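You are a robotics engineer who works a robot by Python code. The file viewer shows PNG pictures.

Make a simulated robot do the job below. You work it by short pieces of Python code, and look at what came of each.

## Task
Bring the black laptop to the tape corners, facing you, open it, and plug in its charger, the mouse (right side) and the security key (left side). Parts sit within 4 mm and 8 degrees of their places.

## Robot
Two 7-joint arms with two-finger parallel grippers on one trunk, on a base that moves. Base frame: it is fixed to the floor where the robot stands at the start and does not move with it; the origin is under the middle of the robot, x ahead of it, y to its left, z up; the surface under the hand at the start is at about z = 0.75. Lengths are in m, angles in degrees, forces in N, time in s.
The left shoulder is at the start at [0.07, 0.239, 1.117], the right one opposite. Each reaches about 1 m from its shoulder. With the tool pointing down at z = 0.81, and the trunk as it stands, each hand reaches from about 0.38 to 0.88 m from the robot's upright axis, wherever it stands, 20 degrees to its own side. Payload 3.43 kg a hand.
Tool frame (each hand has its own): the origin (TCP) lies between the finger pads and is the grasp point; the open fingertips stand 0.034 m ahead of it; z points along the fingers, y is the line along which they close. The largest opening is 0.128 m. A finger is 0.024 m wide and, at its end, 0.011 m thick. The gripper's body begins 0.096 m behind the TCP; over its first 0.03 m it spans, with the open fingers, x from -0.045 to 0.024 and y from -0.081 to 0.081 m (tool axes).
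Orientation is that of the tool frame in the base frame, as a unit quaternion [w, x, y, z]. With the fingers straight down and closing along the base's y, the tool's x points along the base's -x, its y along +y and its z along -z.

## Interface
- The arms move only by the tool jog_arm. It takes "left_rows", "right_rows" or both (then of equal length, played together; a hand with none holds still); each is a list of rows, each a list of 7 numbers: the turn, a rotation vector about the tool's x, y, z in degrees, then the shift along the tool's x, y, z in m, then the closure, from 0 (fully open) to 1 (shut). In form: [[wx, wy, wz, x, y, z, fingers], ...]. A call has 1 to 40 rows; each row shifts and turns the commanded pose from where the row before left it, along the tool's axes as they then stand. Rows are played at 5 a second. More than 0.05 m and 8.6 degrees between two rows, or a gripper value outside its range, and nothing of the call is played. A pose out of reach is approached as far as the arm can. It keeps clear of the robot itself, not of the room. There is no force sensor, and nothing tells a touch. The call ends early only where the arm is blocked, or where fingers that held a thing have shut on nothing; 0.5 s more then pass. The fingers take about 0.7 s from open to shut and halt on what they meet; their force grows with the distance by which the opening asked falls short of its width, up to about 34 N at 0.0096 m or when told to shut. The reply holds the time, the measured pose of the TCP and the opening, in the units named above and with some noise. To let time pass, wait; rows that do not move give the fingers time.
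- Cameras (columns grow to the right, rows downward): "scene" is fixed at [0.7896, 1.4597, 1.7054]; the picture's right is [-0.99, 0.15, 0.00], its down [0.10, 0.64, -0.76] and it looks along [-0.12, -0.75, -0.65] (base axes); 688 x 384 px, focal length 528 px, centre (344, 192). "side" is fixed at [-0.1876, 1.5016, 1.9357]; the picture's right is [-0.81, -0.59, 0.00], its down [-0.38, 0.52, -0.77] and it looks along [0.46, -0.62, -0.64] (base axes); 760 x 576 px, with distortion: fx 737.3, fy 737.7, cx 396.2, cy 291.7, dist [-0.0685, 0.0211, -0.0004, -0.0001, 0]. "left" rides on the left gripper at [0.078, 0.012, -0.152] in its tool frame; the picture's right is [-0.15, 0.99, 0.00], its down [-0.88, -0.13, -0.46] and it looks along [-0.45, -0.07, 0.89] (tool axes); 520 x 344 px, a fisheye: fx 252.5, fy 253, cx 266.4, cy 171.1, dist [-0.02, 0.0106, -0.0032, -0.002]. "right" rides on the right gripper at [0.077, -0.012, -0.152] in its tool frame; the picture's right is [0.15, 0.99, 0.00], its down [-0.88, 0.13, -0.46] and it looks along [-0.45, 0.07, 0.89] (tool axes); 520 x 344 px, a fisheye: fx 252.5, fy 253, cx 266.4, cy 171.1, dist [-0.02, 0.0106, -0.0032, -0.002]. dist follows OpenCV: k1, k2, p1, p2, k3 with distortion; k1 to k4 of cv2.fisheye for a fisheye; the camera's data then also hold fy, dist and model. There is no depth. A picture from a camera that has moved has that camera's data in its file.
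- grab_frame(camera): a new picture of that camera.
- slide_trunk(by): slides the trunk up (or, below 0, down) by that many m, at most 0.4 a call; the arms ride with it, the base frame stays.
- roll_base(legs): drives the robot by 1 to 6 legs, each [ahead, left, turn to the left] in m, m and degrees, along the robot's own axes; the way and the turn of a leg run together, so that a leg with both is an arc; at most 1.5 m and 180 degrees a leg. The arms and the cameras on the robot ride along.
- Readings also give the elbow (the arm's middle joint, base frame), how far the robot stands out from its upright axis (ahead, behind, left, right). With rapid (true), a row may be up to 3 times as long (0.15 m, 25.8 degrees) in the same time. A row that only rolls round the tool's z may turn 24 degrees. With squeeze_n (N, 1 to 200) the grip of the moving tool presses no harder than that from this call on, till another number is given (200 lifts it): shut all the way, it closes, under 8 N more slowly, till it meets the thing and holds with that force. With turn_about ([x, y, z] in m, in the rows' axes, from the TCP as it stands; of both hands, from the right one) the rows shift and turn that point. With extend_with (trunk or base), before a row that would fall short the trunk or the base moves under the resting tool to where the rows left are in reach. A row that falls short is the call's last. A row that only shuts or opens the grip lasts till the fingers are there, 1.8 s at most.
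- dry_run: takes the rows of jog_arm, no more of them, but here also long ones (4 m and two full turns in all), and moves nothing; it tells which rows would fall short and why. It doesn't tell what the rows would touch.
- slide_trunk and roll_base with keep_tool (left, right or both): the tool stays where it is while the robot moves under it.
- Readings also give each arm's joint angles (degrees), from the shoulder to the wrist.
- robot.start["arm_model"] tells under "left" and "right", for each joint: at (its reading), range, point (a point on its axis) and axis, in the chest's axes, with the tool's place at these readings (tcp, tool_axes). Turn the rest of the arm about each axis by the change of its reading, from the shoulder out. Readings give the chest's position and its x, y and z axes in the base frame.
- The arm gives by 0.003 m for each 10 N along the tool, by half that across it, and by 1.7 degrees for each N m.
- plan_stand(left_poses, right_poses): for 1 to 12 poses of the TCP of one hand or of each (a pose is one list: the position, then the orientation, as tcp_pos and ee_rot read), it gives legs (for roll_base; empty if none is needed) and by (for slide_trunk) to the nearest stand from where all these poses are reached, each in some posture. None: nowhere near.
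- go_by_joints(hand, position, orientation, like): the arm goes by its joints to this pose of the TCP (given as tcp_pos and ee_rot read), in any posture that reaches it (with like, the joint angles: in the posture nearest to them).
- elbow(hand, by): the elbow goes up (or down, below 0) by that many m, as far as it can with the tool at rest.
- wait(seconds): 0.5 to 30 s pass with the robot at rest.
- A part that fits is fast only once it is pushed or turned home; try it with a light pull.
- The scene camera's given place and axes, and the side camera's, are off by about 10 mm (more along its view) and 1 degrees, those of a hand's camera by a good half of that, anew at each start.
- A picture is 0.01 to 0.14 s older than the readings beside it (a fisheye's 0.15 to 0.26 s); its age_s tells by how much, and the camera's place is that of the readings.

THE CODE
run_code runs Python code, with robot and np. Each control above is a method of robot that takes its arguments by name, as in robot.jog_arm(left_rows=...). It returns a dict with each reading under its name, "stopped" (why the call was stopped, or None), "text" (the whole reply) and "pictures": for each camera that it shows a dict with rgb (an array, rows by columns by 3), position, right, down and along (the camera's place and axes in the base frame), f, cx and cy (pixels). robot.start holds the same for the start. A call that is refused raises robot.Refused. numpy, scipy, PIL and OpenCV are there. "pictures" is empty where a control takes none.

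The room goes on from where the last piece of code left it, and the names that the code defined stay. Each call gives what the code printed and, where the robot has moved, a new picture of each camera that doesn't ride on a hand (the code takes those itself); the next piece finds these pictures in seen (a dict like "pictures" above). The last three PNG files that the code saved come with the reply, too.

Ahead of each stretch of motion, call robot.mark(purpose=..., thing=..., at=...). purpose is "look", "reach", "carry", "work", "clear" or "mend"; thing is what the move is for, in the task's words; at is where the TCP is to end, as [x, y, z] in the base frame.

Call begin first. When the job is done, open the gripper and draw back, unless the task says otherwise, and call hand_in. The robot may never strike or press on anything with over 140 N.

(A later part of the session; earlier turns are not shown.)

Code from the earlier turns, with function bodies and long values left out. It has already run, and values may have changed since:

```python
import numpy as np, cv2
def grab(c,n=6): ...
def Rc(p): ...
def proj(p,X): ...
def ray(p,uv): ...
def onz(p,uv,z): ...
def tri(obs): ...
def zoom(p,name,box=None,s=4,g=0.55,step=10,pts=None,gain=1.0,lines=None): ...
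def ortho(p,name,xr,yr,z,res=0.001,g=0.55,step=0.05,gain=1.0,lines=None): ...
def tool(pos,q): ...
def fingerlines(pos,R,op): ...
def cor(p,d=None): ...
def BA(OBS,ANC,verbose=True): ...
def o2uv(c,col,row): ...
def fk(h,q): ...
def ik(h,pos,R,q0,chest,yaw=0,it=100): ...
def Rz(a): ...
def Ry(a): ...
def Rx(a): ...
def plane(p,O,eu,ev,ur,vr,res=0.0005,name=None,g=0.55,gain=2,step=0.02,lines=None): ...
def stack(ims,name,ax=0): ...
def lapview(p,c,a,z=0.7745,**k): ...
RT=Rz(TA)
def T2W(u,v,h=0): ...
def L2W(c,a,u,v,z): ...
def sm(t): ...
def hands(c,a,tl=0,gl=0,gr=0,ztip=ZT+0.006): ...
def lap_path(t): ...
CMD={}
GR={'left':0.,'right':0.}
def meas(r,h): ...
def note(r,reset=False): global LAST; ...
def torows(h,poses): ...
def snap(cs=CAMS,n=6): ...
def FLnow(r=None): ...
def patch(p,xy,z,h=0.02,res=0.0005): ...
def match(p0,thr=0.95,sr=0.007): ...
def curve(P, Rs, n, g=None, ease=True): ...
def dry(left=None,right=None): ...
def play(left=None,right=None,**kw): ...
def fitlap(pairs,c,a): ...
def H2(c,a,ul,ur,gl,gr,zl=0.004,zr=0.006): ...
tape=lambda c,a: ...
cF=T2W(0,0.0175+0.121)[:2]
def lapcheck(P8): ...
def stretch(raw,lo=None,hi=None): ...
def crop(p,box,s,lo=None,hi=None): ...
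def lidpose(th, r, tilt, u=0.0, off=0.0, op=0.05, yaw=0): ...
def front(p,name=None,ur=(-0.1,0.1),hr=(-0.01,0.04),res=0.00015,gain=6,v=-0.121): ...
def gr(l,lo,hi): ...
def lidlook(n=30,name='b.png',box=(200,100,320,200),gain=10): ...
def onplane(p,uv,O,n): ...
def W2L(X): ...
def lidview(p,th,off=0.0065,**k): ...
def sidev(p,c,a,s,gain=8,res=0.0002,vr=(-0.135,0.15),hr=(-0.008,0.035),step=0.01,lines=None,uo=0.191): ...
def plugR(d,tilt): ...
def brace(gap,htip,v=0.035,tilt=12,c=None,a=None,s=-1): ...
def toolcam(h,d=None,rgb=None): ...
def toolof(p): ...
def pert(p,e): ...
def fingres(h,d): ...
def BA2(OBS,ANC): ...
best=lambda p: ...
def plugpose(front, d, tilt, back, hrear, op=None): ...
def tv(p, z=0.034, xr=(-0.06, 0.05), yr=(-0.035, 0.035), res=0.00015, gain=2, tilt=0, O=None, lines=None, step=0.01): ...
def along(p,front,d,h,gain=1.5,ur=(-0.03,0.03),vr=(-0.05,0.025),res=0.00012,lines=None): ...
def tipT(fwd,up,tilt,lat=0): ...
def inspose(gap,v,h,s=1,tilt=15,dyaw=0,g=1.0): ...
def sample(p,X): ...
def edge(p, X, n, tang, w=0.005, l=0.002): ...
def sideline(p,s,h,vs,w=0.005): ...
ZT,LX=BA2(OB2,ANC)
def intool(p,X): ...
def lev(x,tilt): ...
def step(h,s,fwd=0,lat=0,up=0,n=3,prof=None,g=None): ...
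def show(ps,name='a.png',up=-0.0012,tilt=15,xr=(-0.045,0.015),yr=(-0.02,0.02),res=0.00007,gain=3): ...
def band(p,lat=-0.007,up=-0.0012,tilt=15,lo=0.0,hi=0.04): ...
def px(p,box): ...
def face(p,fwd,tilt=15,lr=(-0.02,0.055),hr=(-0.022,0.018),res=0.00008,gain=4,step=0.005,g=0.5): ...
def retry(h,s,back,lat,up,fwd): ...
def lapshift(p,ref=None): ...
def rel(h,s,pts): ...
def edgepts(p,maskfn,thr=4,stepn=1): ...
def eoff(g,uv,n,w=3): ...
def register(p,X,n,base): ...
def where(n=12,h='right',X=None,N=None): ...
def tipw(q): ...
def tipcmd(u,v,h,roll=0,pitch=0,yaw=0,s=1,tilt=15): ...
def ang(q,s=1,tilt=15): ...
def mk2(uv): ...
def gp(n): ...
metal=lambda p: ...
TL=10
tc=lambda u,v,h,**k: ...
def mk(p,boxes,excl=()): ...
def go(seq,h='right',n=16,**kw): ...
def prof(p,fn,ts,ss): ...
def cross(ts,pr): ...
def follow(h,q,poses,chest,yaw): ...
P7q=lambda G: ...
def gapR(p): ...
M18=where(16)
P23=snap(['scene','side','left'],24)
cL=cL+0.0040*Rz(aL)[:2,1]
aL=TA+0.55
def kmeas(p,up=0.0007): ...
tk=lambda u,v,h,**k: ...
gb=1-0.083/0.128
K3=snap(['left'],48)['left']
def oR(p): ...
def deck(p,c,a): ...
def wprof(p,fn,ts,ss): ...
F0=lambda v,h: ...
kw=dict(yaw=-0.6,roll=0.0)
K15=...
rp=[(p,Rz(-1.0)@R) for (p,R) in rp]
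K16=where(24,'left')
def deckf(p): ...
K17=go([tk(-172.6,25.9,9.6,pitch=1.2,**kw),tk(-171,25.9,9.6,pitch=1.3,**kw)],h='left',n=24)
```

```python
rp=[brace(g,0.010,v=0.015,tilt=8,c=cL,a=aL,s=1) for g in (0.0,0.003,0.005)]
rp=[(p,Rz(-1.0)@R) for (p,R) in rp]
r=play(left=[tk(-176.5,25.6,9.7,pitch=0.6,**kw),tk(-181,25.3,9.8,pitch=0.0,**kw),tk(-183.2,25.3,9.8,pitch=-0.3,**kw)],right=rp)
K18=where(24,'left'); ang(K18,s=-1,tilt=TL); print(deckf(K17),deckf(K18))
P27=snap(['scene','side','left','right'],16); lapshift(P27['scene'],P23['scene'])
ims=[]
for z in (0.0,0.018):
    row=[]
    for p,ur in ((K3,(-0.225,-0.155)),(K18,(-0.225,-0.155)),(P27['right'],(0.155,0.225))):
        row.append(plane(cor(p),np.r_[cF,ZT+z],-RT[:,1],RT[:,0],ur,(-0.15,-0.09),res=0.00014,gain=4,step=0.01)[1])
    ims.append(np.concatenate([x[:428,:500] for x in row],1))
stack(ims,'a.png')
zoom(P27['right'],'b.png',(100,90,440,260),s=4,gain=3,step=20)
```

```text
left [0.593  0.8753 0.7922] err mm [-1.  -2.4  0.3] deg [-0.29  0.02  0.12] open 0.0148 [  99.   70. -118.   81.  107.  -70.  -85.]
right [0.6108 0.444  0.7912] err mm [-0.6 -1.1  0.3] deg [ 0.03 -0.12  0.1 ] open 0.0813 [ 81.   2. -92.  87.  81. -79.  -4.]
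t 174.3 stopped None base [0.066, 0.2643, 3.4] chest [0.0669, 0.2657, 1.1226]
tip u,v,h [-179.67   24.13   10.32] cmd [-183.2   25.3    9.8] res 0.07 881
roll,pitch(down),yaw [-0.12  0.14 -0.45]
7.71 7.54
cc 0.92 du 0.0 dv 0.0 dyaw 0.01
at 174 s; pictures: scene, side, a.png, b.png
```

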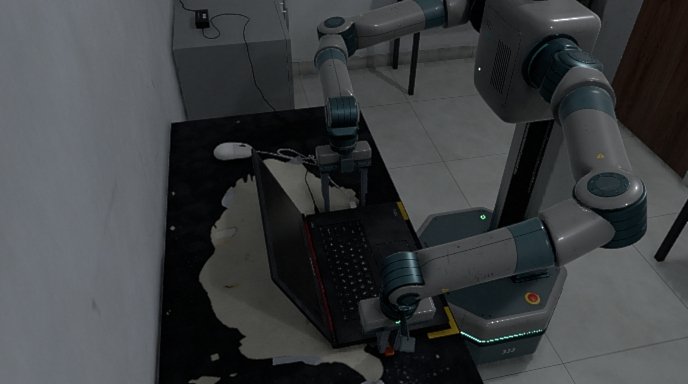

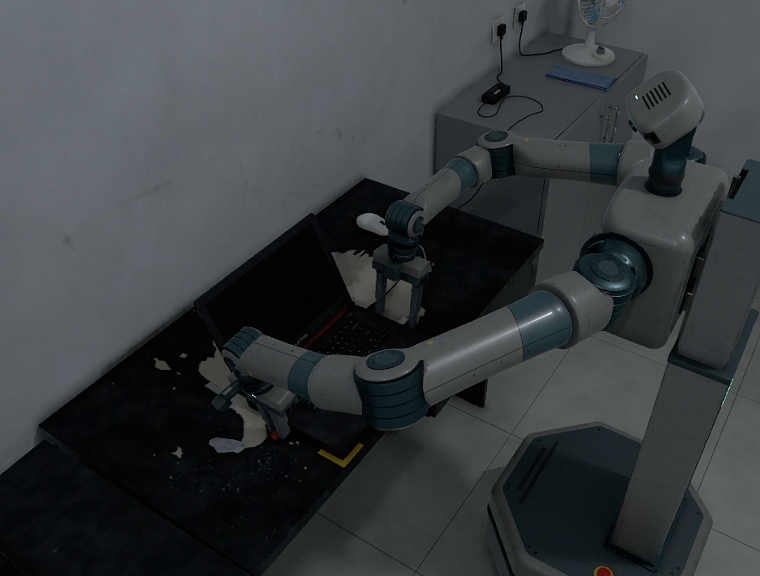

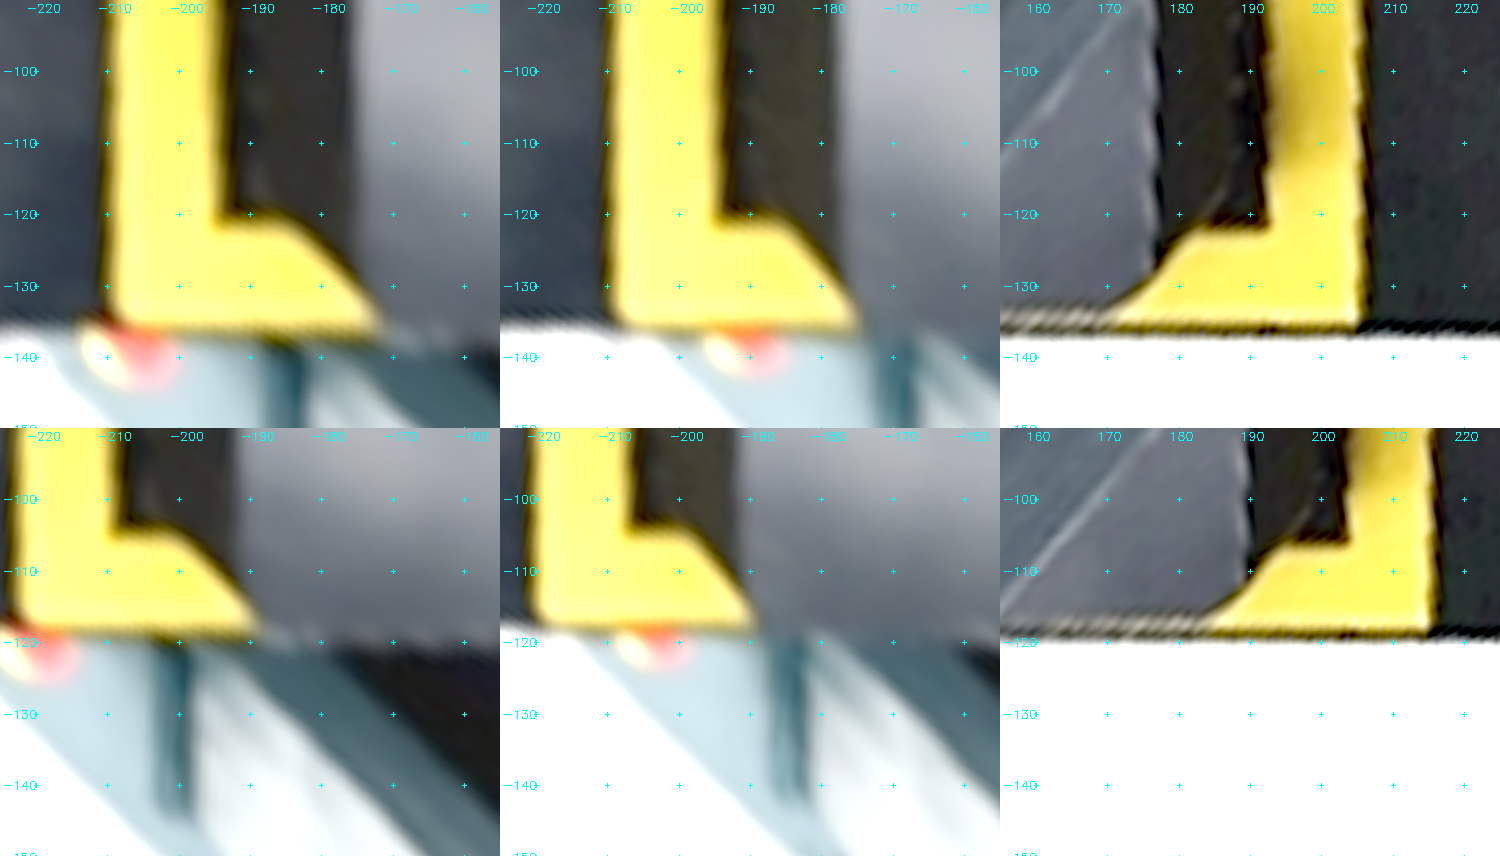

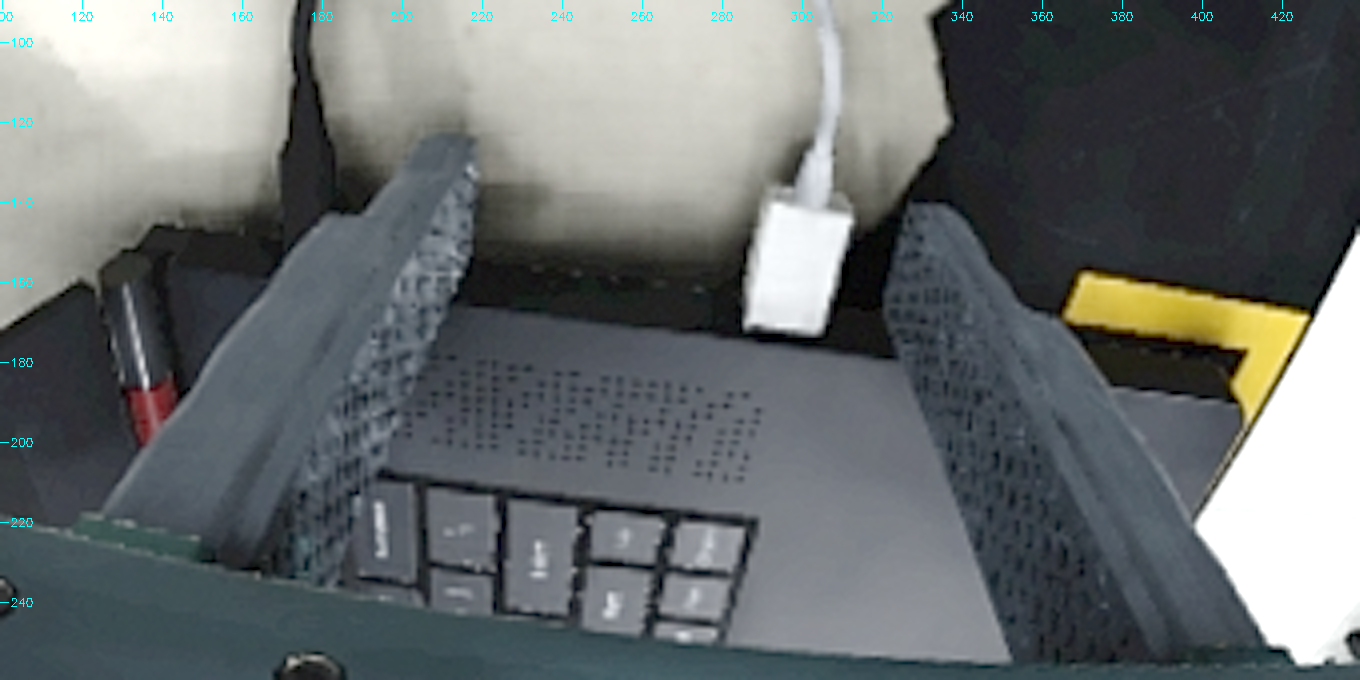

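```python
n0=tk(-180.3,25.3,9.8,**kw)
endL=n0[0]+[-0.08,0.04,0.14]
robot.mark(purpose='clear',thing='security key',at=[float(x) for x in endL])
r=play(left=[n0+(1.0,),n0+(1-0.04/0.128,)])
K19=where(16,'left')
pr,Rr=CMD['right']; endR=pr+[-0.08,-0.08,0.14]
lp=curve([n0[0],n0[0]+[0,0.015,0.07],endL],[n0[1]]*2,9,g=(GR['left'],0.0))
rp=curve([pr,pr+[0,-0.015,0.08],endR],[Rr]*2,9); rp=[(p,R,gb*min(1,max(0,(7-i)/4))) for i,(p,R) in enumerate(rp)]
r=play(left=lp,right=rp)
P28=snap(['scene','side','left','right'],16); lapshift(P28['scene'],P23['scene'])
zoom(P28['right'],'a.png',(120,60,340,200),s=6,gain=3,step=20)
zoom(P28['left'],'b.png',(200,50,420,190),s=6,gain=3,step=20)
zoom(P28['side'],'c.png',(150,60,620,500),s=3,gain=2.5,step=0)
```

```text
left [0.5925 0.8757 0.7925] err mm [-1.6  0.7  0.7] deg [-0.07  0.29  0.18] open 0.0397 [  99.   70. -118.   81.  107.  -70.  -85.]
right [0.6119 0.4449 0.7907] err mm [ 0.5 -0.2 -0.2] deg [0.03 0.04 0.2 ] open 0.0813 [ 81.   2. -92.  87.  81. -79.  -4.]
t 175.1 stopped None base [0.066, 0.2646, 3.4] chest [0.0683, 0.2664, 1.1221]
tip u,v,h [-179.94   23.26    9.37] cmd [-180.3   25.3    9.8] res 0.08 884
left [0.5126 0.9129 0.9322] err mm [-1.5 -2.1  0.4] deg [-0.31  0.05  0.28] open 0.1275 [ 118.   83. -114.   90.  103.  -92.  -84.]
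right [0.5329 0.3647 0.9307] err mm [ 1.5 -0.4 -0.2] deg [-0.05  0.14 -0.12] open 0.1279 [ 92.  12. -84. 112.  92. -87.  11.]
t 177.4 stopped None base [0.066, 0.2646, 3.4] chest [0.0678, 0.2662, 1.1217]
cc 0.94 du 0.1 dv -0.0 dyaw 0.02
at 177 s; pictures: scene, side, a.png, b.png, c.png
```

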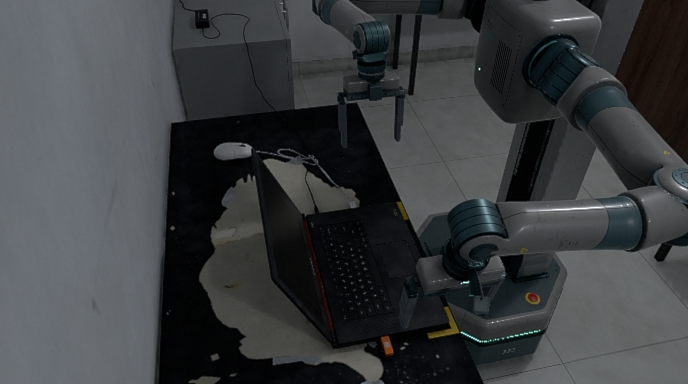

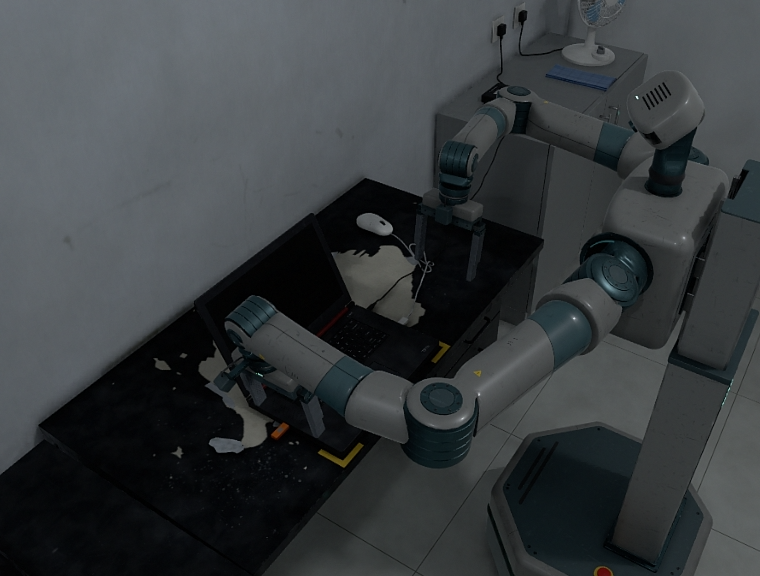

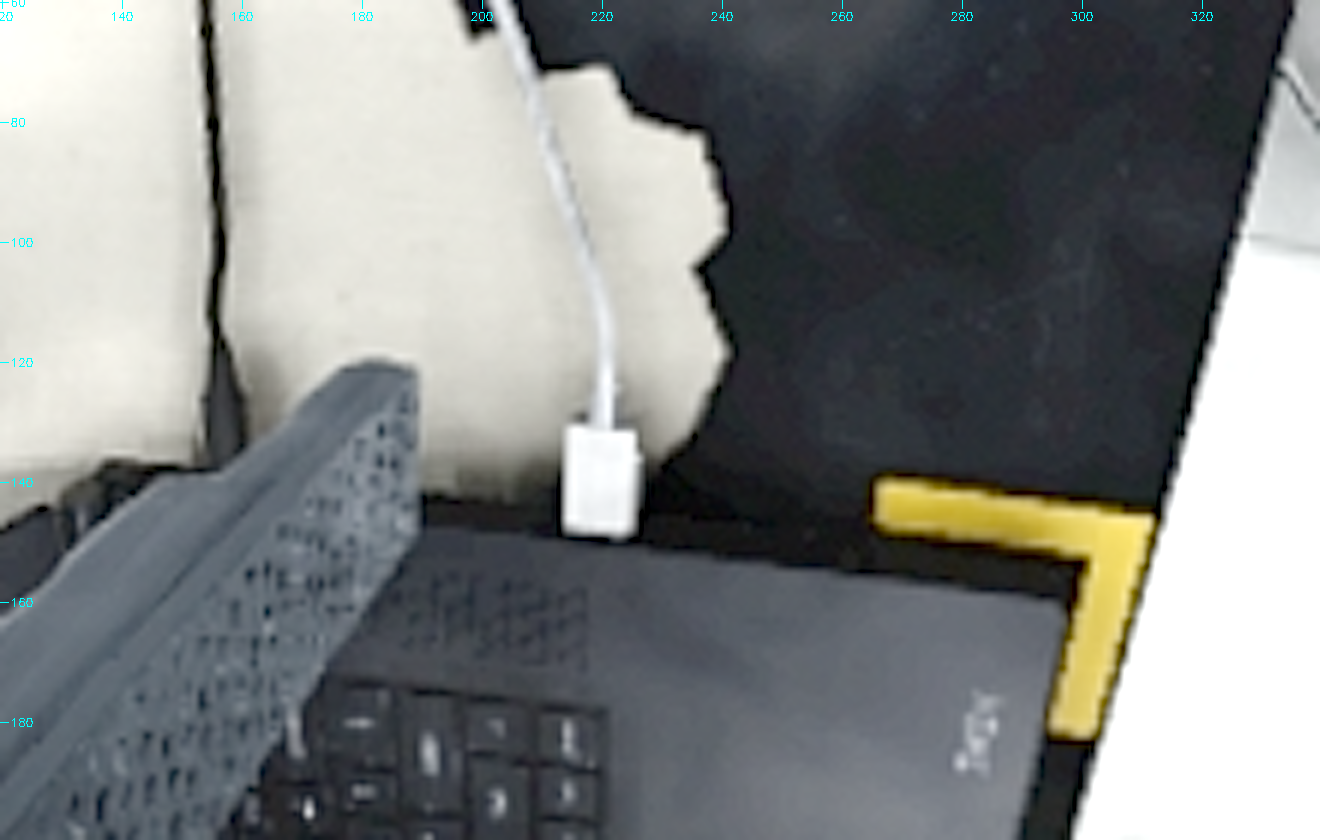

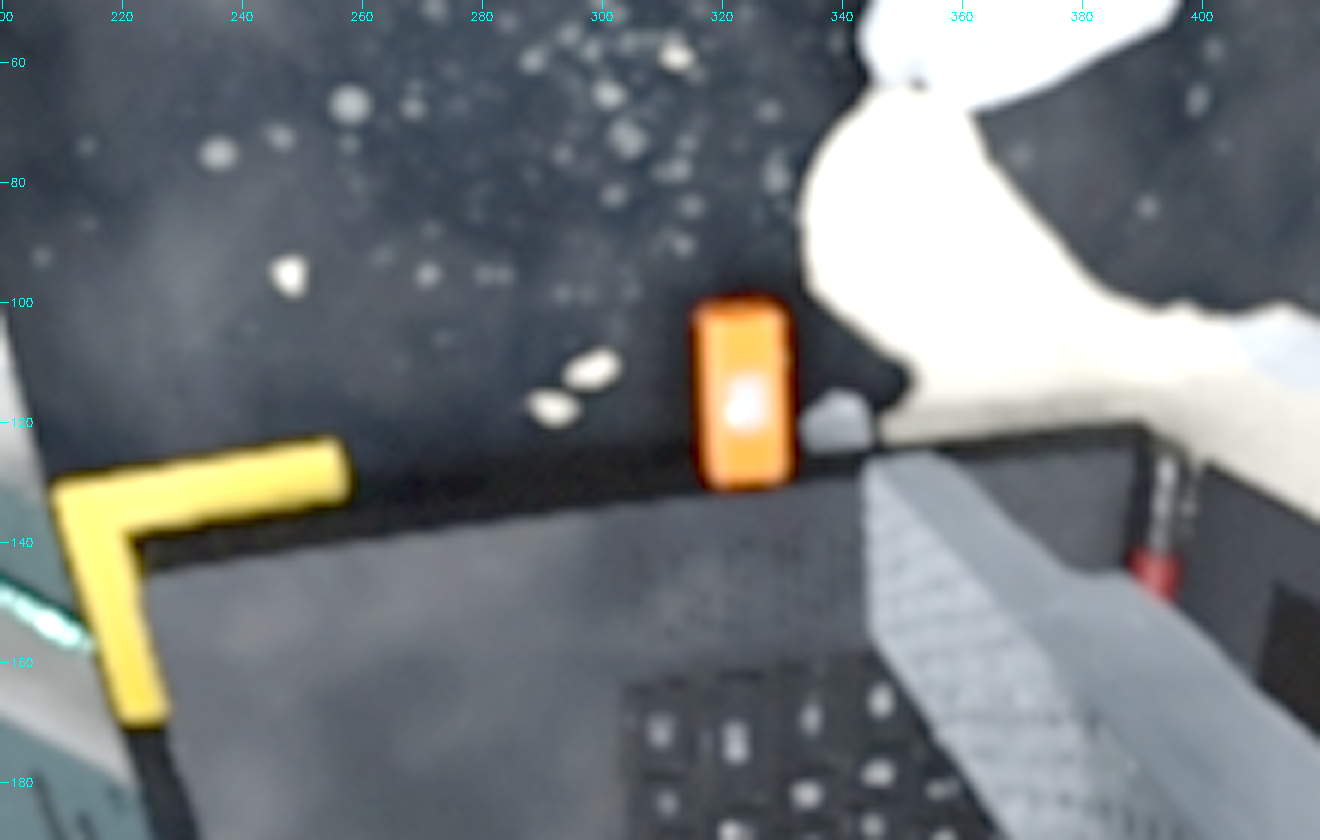

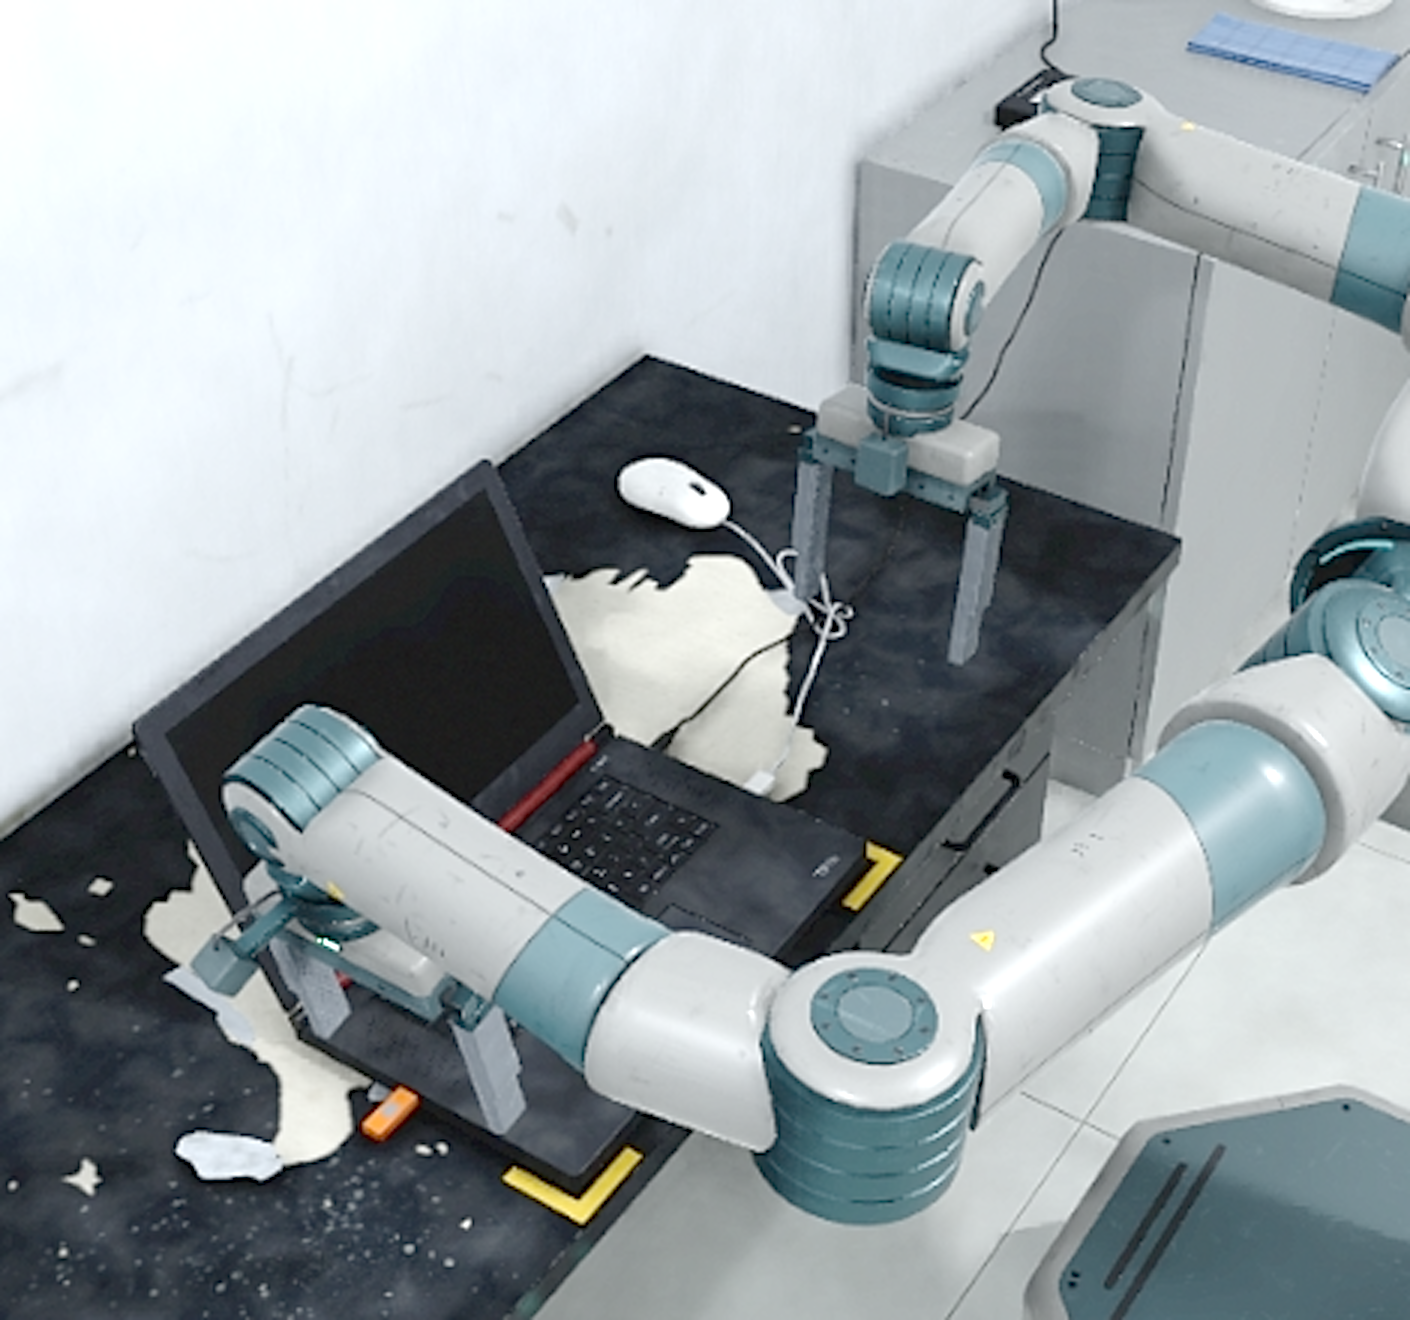

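```python
ims=[]
for p in (M18,P27['right'],P28['right']):
    ims.append(plane(cor(p),L2W(cL,aL,0.19,0,ZT+0.0105),-Rz(aL)[:,1],Rz(aL)[:,0],(-0.02,0.07),(-0.025,0.11),res=0.00018,gain=3,step=0.01)[1])
stack(ims,'a.png',1)
```

```text
at 177 s; pictures: a.png
```

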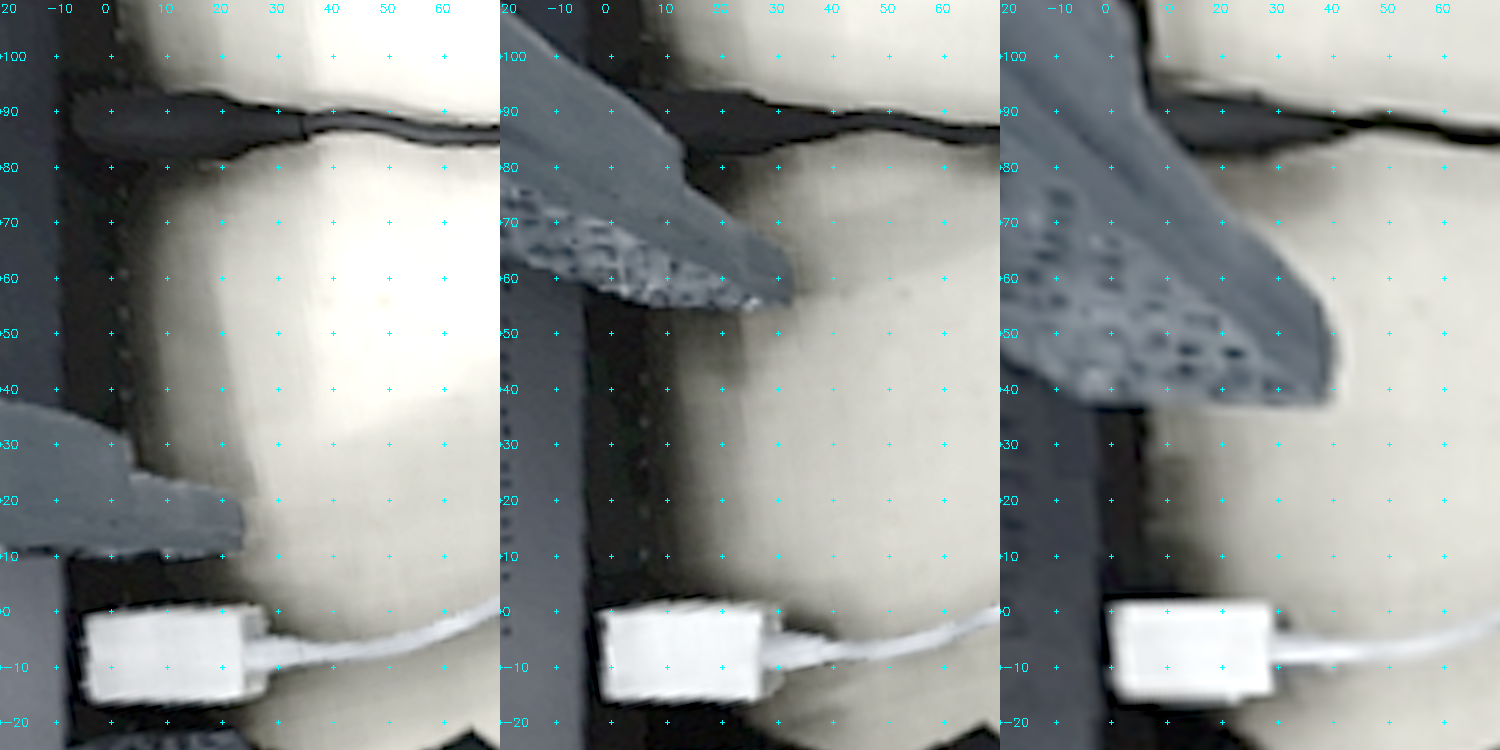

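Request:
hand_in()

```text
Handed in.
```

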